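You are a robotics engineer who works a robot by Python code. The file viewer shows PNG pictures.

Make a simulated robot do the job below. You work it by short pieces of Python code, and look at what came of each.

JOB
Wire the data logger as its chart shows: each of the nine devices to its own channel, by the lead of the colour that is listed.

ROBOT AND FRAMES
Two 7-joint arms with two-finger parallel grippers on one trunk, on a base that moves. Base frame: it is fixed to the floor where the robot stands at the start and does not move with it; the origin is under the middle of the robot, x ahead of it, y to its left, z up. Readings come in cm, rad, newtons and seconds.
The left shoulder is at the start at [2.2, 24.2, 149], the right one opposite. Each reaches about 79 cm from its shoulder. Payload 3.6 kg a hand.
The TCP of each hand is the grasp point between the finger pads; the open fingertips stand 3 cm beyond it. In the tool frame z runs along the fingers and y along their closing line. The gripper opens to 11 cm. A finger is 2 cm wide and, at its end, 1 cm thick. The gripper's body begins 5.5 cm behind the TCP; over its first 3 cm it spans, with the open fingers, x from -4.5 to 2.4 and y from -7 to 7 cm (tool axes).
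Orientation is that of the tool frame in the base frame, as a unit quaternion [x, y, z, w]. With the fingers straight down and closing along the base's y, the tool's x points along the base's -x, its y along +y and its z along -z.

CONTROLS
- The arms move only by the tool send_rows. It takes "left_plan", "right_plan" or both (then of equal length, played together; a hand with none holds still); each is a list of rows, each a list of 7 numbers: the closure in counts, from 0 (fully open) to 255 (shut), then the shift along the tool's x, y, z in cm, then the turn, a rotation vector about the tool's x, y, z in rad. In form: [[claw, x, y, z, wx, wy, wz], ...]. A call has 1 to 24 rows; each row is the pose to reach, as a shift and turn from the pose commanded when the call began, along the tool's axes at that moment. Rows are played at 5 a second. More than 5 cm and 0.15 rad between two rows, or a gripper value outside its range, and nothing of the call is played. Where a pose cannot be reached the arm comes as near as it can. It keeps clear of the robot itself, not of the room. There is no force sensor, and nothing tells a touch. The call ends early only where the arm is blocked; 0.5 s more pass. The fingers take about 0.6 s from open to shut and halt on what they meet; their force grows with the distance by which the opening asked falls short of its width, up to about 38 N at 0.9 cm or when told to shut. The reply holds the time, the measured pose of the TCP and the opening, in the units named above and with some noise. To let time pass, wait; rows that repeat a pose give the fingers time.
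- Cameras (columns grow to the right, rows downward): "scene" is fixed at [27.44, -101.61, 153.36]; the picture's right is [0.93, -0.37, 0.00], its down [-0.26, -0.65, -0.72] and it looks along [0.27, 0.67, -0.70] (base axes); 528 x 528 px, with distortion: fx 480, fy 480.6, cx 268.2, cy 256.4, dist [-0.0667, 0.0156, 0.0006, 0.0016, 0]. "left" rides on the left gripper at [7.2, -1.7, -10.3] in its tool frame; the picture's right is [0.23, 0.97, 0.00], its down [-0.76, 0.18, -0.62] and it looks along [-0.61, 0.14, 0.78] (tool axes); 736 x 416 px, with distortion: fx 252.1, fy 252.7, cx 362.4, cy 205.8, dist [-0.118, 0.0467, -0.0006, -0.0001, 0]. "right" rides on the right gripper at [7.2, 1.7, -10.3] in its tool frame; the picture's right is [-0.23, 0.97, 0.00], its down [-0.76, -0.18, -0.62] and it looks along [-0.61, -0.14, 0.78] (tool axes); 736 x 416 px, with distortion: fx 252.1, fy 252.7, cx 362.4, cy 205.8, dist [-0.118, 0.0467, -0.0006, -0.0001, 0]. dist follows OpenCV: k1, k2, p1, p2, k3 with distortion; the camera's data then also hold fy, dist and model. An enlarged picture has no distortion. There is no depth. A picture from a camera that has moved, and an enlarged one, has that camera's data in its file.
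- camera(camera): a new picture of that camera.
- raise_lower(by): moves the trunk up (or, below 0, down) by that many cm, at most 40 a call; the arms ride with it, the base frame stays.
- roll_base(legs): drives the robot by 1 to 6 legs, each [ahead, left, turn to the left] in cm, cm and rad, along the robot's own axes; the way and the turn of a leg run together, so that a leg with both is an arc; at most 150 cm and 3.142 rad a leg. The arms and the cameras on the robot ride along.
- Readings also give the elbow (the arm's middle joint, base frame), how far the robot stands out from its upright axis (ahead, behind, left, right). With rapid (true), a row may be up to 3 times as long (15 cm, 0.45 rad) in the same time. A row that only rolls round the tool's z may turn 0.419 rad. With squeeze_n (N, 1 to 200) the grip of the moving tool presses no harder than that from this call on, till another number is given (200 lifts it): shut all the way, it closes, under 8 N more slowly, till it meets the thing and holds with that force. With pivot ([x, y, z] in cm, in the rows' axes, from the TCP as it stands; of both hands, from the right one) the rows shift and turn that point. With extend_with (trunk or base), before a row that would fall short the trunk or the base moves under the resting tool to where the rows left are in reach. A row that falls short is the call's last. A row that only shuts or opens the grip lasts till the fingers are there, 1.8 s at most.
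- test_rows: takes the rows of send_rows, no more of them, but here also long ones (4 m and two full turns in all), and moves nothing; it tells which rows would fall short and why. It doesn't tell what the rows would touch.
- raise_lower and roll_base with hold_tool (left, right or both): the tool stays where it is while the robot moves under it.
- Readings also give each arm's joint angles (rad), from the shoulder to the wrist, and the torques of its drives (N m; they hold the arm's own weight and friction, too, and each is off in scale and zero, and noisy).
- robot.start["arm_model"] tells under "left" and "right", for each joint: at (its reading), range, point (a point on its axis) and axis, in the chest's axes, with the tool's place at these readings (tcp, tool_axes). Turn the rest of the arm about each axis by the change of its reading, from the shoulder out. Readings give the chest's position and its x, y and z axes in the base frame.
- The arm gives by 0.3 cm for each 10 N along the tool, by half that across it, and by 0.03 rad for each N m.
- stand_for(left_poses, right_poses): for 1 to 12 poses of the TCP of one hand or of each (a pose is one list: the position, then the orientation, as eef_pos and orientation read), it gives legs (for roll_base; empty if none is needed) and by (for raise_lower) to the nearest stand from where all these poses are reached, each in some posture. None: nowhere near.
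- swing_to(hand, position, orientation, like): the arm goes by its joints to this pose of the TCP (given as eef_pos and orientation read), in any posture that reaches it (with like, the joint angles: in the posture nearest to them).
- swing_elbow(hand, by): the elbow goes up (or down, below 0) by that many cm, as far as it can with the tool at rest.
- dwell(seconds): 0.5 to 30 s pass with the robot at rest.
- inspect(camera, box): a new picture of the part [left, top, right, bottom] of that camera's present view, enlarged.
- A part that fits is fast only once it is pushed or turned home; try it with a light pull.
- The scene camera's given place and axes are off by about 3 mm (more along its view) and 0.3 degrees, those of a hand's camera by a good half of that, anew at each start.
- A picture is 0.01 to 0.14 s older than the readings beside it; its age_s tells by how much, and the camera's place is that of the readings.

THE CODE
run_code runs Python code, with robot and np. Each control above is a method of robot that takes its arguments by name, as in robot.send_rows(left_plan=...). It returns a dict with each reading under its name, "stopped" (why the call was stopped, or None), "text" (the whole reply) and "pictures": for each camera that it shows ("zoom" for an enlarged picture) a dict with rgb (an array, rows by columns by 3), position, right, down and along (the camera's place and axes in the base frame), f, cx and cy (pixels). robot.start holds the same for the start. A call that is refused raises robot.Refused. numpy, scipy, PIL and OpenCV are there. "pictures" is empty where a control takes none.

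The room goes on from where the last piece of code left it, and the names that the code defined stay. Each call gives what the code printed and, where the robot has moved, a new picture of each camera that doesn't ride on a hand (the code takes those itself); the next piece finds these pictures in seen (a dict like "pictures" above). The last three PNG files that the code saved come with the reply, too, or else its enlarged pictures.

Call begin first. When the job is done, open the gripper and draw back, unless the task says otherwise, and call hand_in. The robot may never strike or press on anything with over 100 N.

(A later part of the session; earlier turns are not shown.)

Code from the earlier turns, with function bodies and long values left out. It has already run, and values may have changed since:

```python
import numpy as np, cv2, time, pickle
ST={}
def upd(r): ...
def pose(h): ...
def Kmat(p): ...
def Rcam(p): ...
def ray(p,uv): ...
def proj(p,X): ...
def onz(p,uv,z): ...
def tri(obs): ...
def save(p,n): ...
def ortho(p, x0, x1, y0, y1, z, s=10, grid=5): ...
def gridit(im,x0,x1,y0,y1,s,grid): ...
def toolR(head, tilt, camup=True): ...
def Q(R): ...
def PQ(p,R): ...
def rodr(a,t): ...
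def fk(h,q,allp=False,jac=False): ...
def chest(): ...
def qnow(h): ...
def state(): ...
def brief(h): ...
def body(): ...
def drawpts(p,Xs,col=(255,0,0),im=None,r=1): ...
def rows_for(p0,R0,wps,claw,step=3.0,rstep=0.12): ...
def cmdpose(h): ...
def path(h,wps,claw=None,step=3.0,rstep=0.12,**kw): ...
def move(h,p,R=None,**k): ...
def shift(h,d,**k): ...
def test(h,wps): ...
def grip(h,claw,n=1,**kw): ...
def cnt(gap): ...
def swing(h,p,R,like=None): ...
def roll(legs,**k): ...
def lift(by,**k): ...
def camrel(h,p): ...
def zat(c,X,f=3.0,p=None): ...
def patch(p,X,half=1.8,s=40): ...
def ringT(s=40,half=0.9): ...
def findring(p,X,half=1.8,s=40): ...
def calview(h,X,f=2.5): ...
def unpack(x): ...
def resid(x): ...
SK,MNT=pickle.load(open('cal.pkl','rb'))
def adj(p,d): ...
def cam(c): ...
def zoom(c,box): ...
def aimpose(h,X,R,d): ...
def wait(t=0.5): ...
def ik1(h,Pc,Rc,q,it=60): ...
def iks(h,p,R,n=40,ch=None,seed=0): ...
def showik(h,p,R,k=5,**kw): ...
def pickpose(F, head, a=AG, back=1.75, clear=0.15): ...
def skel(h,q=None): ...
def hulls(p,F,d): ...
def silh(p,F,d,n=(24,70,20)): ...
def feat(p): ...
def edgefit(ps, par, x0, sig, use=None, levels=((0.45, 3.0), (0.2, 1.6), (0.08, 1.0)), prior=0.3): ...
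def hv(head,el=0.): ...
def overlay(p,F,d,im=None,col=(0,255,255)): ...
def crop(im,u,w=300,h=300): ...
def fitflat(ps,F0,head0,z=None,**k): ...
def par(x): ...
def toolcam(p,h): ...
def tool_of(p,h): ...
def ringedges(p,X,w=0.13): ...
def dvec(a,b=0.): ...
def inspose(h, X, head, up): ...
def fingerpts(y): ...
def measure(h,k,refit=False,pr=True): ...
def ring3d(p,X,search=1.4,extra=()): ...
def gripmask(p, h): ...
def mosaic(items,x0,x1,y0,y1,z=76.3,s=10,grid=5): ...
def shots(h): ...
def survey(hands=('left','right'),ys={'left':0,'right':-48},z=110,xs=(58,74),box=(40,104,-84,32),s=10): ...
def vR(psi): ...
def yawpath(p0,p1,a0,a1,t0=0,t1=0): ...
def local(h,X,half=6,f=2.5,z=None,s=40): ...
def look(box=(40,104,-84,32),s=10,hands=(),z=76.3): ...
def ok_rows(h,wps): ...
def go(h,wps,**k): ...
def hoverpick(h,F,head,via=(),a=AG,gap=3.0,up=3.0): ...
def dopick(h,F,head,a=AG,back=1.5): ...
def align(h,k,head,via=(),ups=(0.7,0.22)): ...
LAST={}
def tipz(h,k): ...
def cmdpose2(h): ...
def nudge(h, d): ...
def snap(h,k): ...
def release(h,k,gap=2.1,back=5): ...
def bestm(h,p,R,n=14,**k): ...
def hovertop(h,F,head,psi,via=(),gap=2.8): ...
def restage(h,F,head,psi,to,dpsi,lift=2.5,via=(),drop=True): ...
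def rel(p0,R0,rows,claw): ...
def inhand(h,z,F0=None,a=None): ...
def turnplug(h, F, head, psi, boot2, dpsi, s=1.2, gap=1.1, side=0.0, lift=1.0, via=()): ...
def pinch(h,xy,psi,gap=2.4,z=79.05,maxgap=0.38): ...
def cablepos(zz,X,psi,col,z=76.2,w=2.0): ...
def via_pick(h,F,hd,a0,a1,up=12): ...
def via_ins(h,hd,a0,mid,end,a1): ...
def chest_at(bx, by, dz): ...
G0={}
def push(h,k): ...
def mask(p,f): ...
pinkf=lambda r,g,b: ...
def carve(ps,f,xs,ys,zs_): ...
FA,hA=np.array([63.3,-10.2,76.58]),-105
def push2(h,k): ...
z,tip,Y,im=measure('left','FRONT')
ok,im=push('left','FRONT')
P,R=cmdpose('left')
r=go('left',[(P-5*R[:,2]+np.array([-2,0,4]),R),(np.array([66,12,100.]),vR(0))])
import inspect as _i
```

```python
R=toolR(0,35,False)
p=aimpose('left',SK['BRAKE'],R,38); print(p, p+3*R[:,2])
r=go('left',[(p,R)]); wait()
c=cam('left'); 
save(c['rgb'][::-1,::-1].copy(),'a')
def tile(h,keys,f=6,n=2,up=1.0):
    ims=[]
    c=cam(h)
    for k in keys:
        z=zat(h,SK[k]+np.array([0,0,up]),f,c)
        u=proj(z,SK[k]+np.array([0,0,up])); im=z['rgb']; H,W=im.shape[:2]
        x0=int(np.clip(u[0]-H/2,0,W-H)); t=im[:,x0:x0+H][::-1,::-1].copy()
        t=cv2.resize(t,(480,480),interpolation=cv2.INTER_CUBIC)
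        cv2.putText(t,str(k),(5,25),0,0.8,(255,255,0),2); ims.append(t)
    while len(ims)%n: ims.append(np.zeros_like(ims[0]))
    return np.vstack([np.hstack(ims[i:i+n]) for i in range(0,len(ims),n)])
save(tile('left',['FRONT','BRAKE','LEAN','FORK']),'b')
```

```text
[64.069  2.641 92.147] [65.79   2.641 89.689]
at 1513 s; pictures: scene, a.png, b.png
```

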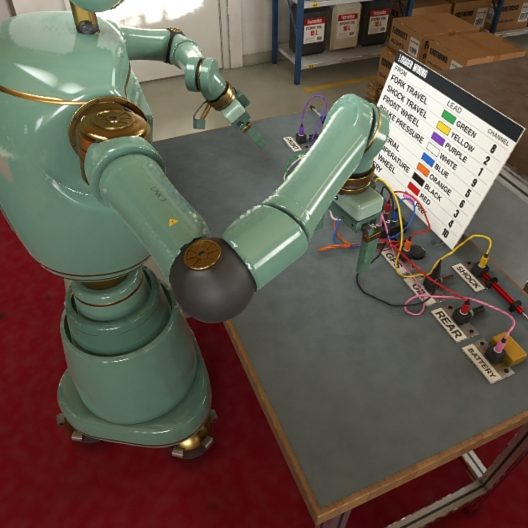

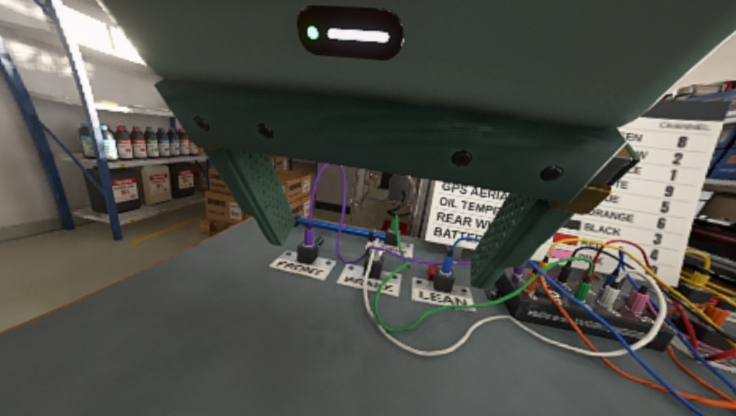

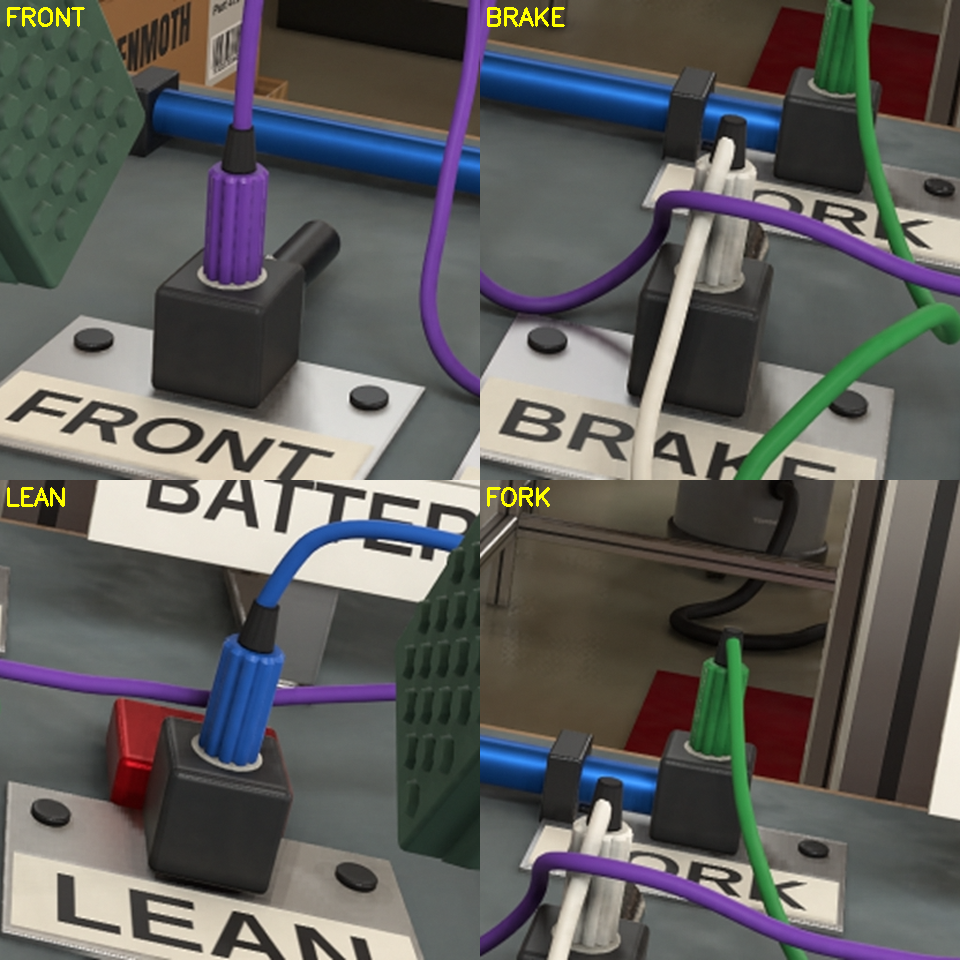

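```python
R=toolR(-8,45,False)
p=aimpose('left',SK['BRAKE']+np.array([0,-1,0]),R,38); print(p, p+3*R[:,2])
r=go('left',[(p,R)]); wait()
save(tile('left',['FRONT','BRAKE','LEAN','FORK']),'a')
R=toolR(-25,42,False)
p=aimpose('left',SK[7],R,38); print(p, p+3*R[:,2])
r=go('left',[(p,R)]); wait()
c=cam('left'); 
save(c['rgb'][::-1,::-1].copy(),'b')
save(tile('left',[1,3,5,6,8,10],n=3),'c')
```

```text
[61.986  4.949 88.19 ] [64.087  4.653 86.069]
[ 62.575 -12.46   90.045] [ 64.395 -13.308  87.816]
at 1516 s; pictures: scene, a.png, b.png, c.png
```

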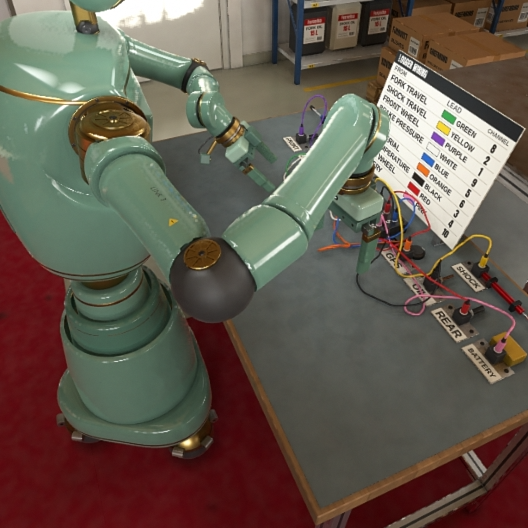

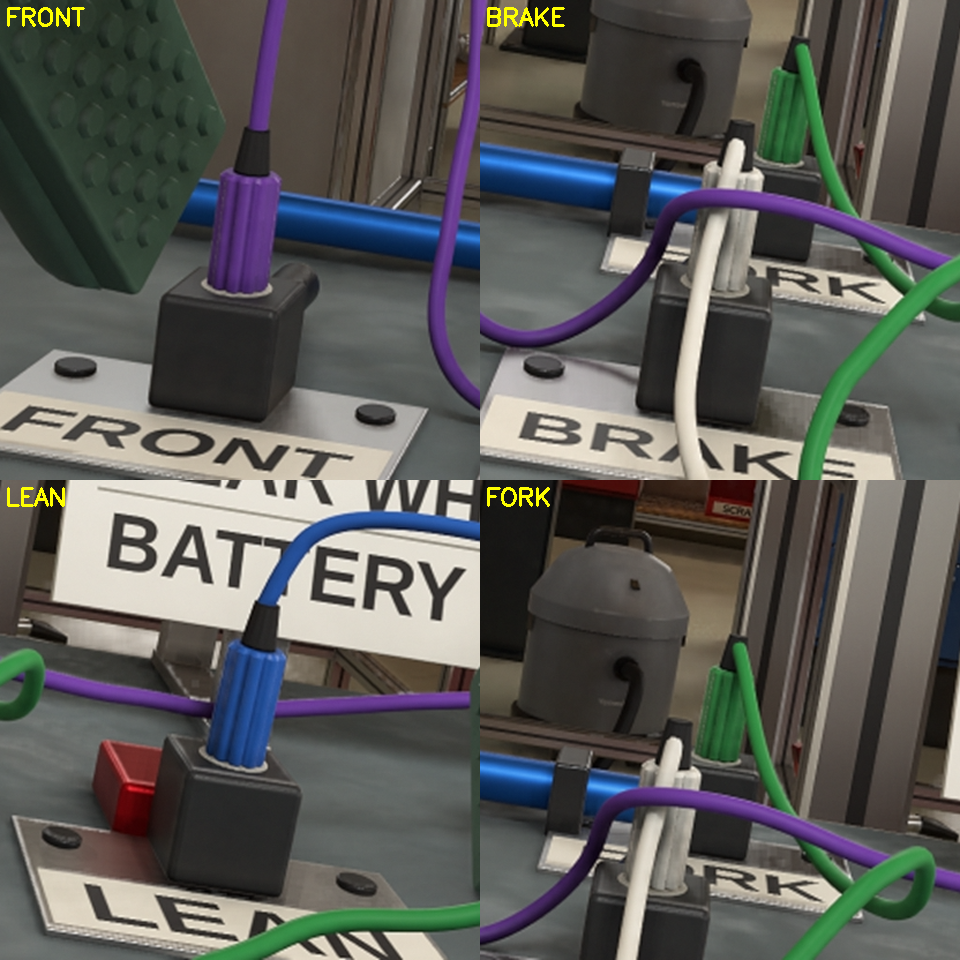

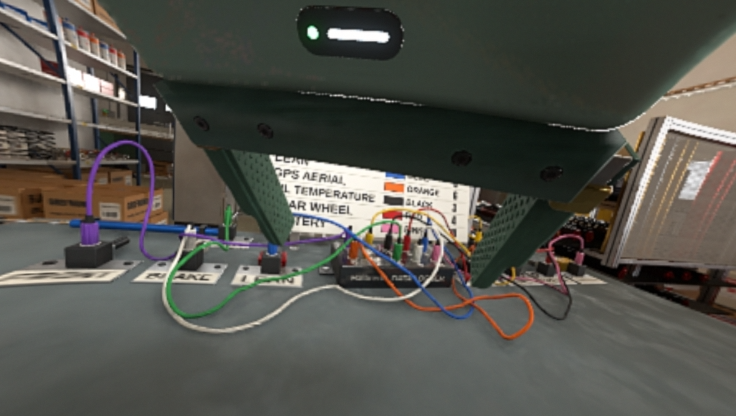

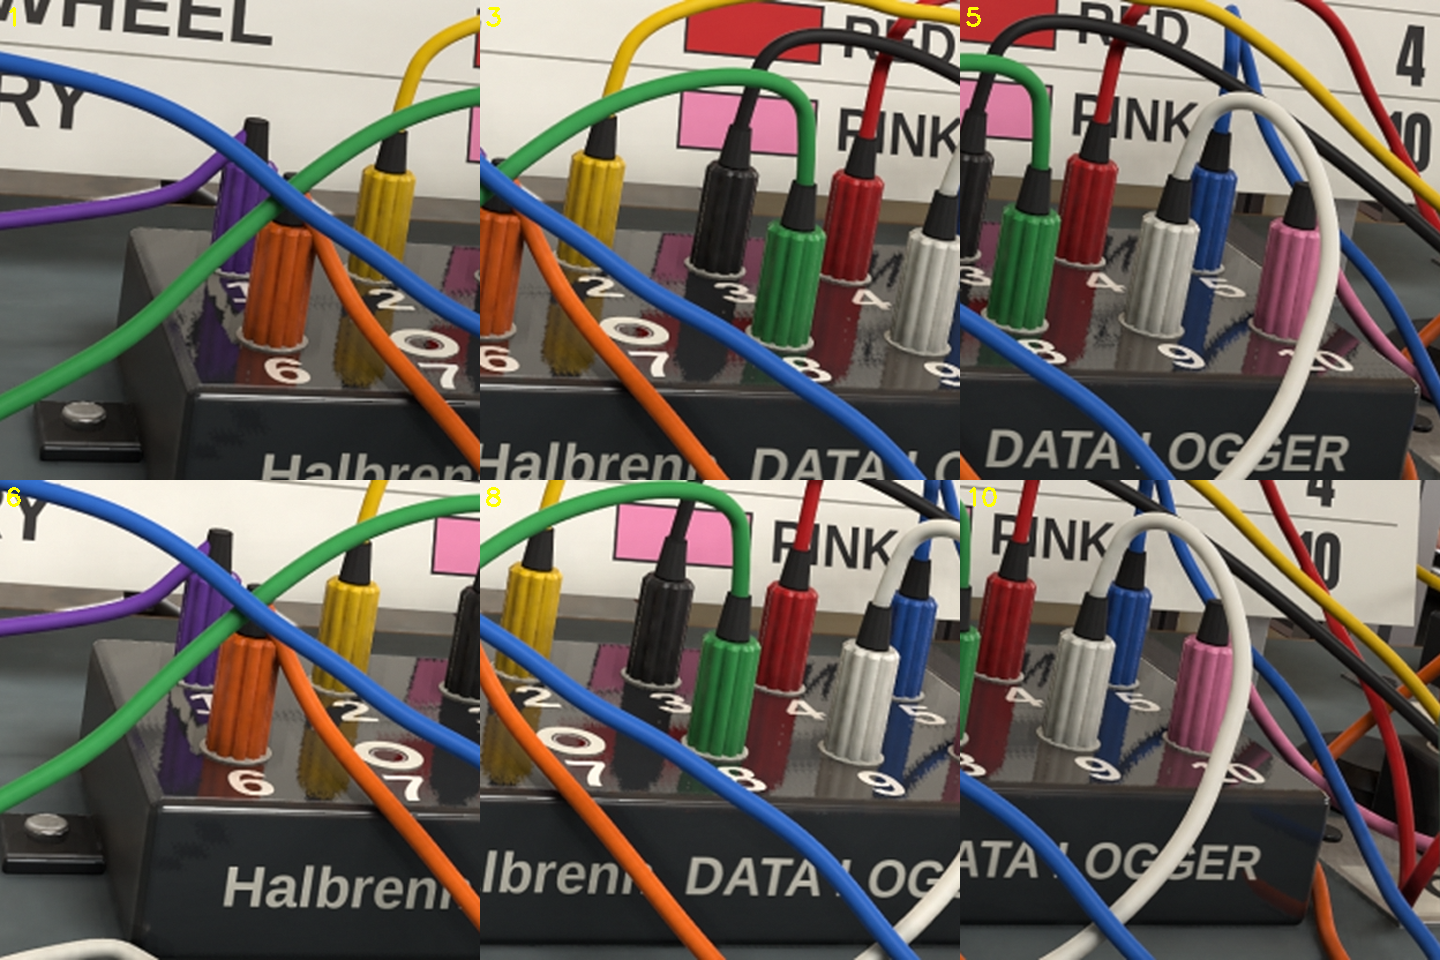

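```python
R=toolR(-25,42,False)
p=aimpose('left',SK['BRAKE']+np.array([3,2,0]),R,36); print(p, p+3*R[:,2])
r=go('left',[(p+np.array([0,0,1]),R)]); wait()
save(tile('left',['BRAKE','FORK']),'a')
R=toolR(0,42,False)
p=aimpose('right',(SK['OIL']+SK['REAR'])/2,R,38); print(p, p+3*R[:,2])
r=go('right',[(p,R)]); wait()
c=cam('right'); 
save(c['rgb'][::-1,::-1].copy(),'b')
save(tile('right',['GPS','OIL','REAR','BATTERY','SHOCK'],n=3),'c')
```

```text
[68.541 14.026 88.707] [70.361 13.178 86.478]
[ 63.794 -51.987  89.413] [ 65.801 -51.987  87.183]
at 1522 s; pictures: scene, a.png, b.png, c.png
```

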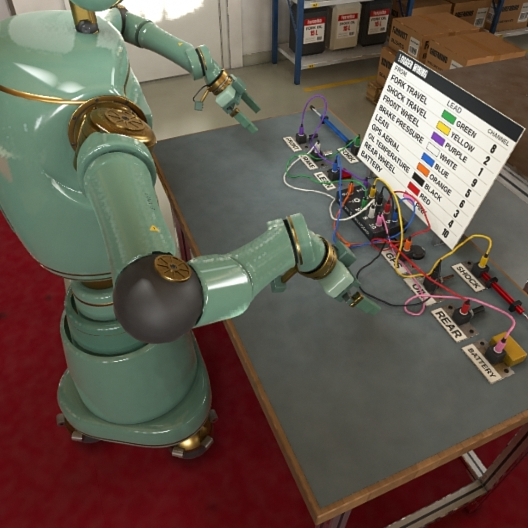

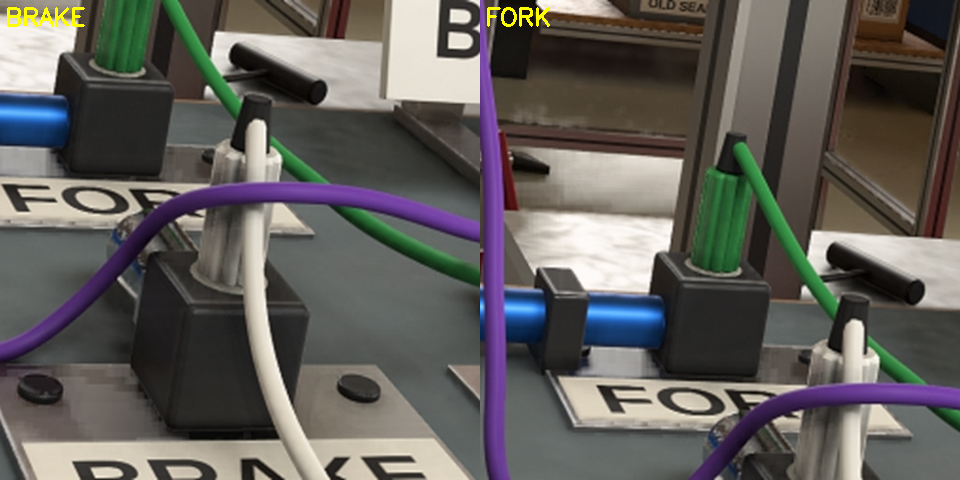

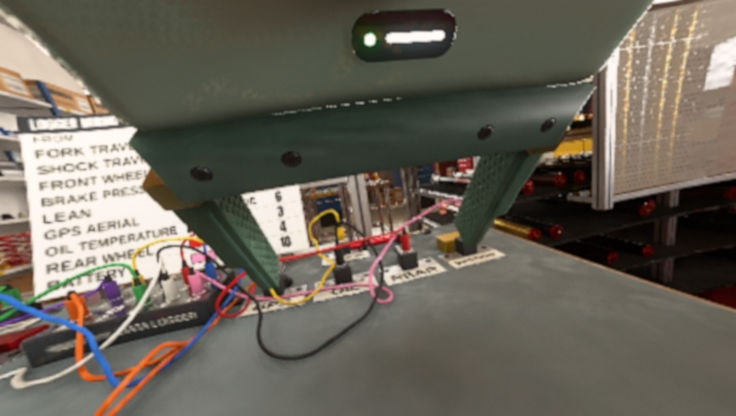

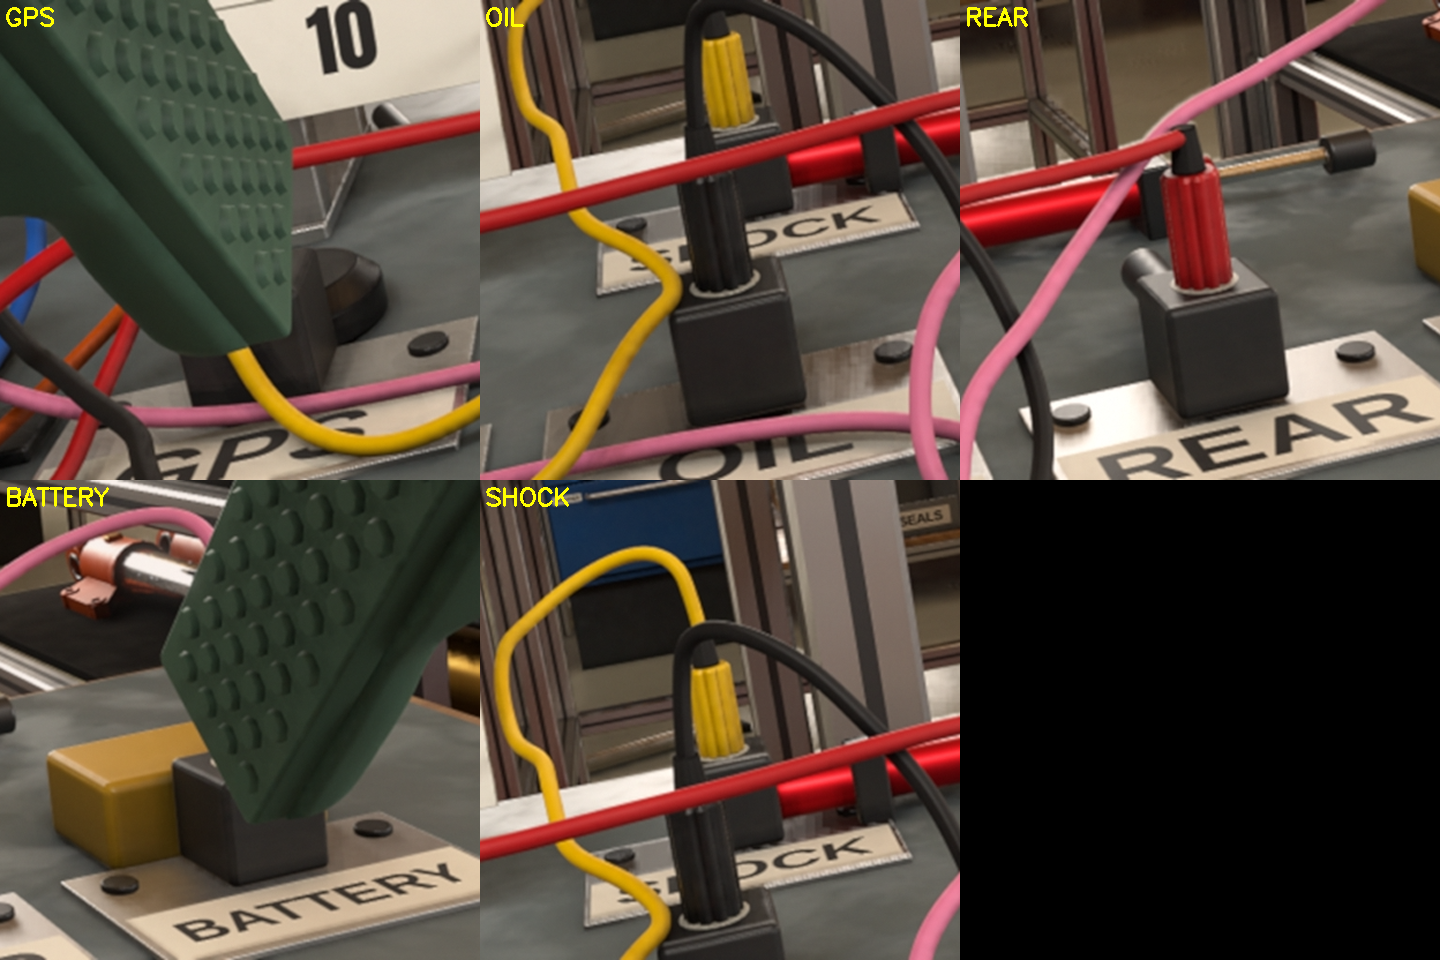

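```python
R=toolR(20,42,False)
p=aimpose('right',SK['GPS']+np.array([0,-2,0]),R,37); print(p, p+3*R[:,2])
r=go('right',[(p+np.array([0,0,0.8]),R)]); wait()
save(tile('right',['GPS','OIL','SHOCK'],n=3),'a')
R=toolR(-12,42,False)
p=aimpose('right',SK['BATTERY']+np.array([0,3,0]),R,37); print(p, p+3*R[:,2])
r=go('right',[(p+np.array([0,0,0.8]),R)]); wait()
save(tile('right',['BATTERY','REAR','SHOCK'],n=3),'b')
```

```text
[ 64.987 -46.822  89.06 ] [ 66.873 -46.135  86.831]
[ 65.981 -59.506  89.06 ] [ 67.944 -59.923  86.831]
at 1525 s; pictures: scene, a.png, b.png
```

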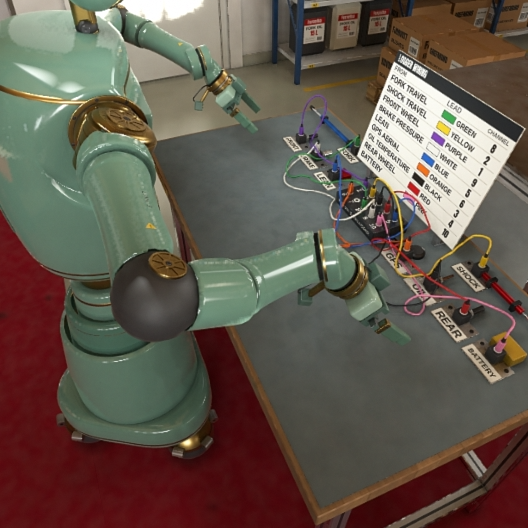

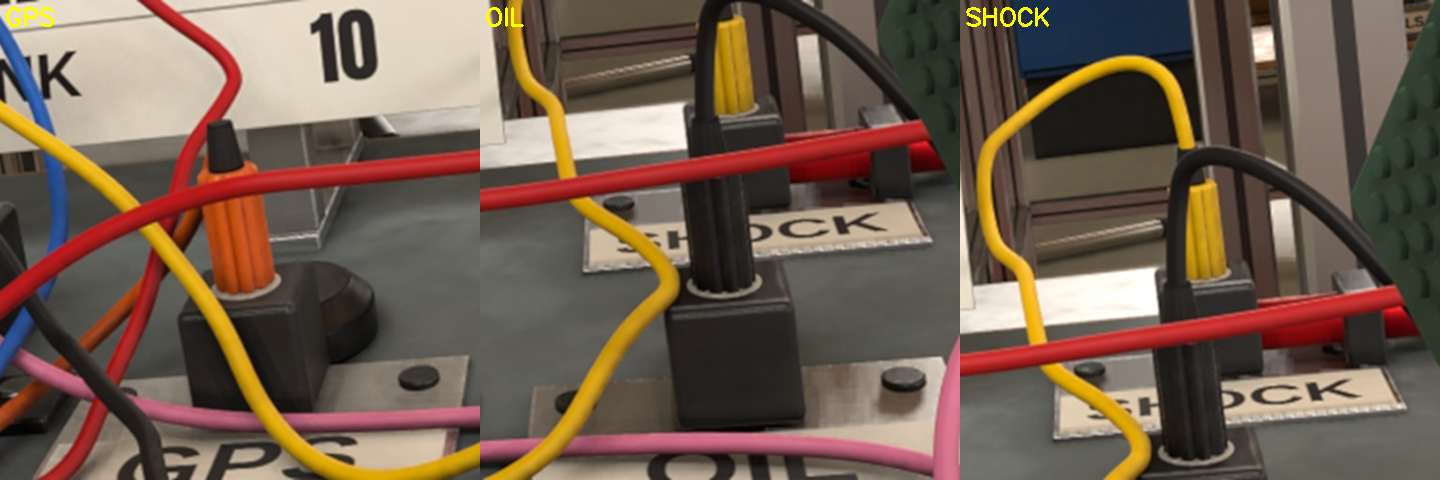

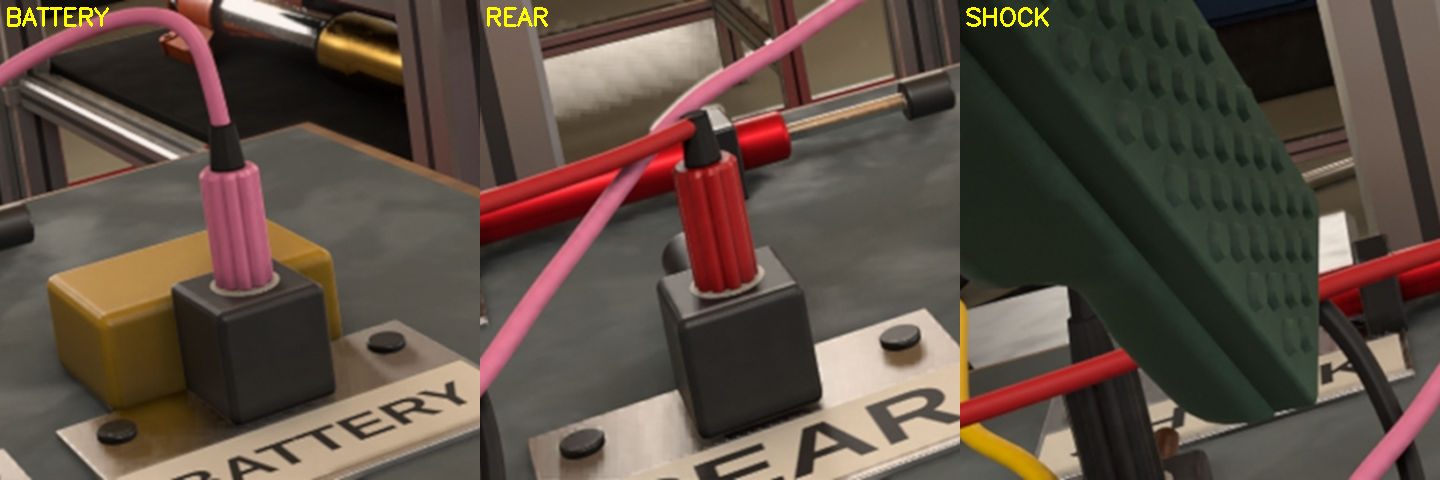

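```python
r=go('right',[(np.array([60,-56,100.]),toolR(0,20,False)),(np.array([56,-50,106.]),vR(5))])
r=go('left',[(np.array([62,14,100.]),toolR(-10,20,False)),(np.array([56,14,106.]),vR(0))])
grip('left',0); grip('right',0)
lift(15)
roll([[-12,0,0]])
wait(5)
brief('left'); brief('right')
save(zoom('scene',[270,50,528,390]),'a')
save(zoom('scene',[325,160,425,260]),'b')
```

```text
base [20.8, -11.02, -0.0] chest [23.49, -11.02, 130.15] [0.0673, 0.0, 0.9977] travel [-41.4, 34.9] t 1532.8
base [8.96, -11.22, 0.001] chest [11.22, -11.24, 130.12] [0.0653, 0.0001, 0.9979] travel [-41.1, 35.2] t 1534.4
left p [ 44.2   14.06 121.28] z [ 0.004 -0.002 -1.   ] x [-1.    -0.002 -0.004] gap 10.98 q [ 2.053  1.066 -1.679  2.206  2.559 -2.032  1.824] elbow [29.43, 39.03, 136.24]
right p [ 44.1  -49.94 121.21] z [ 0.  0. -1.] x [-0.996 -0.086 -0.   ] gap 11.0 q [ 1.464  1.382 -1.025  2.079  2.695 -2.471  1.592] elbow [21.76, -65.41, 129.77]
at 1539 s; pictures: scene, a.png, b.png
```

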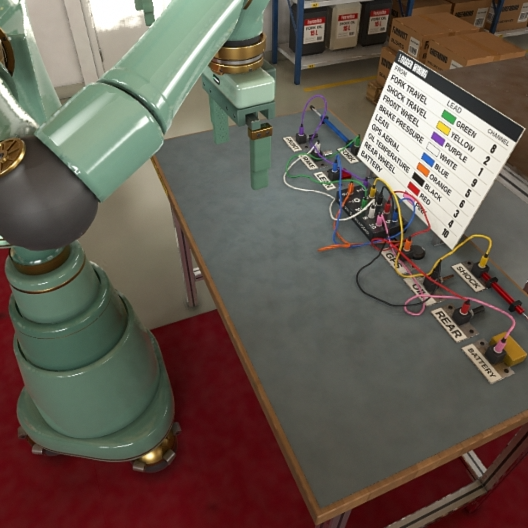

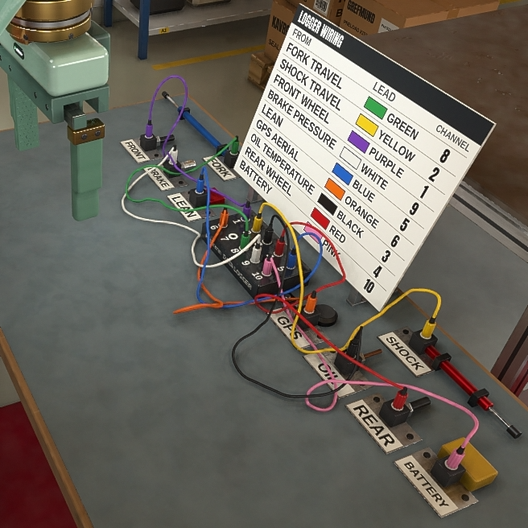

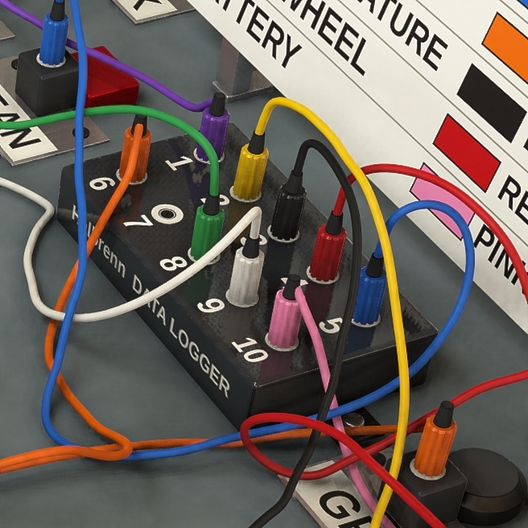

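Request:
hand_in()

```text
Handed in.
```

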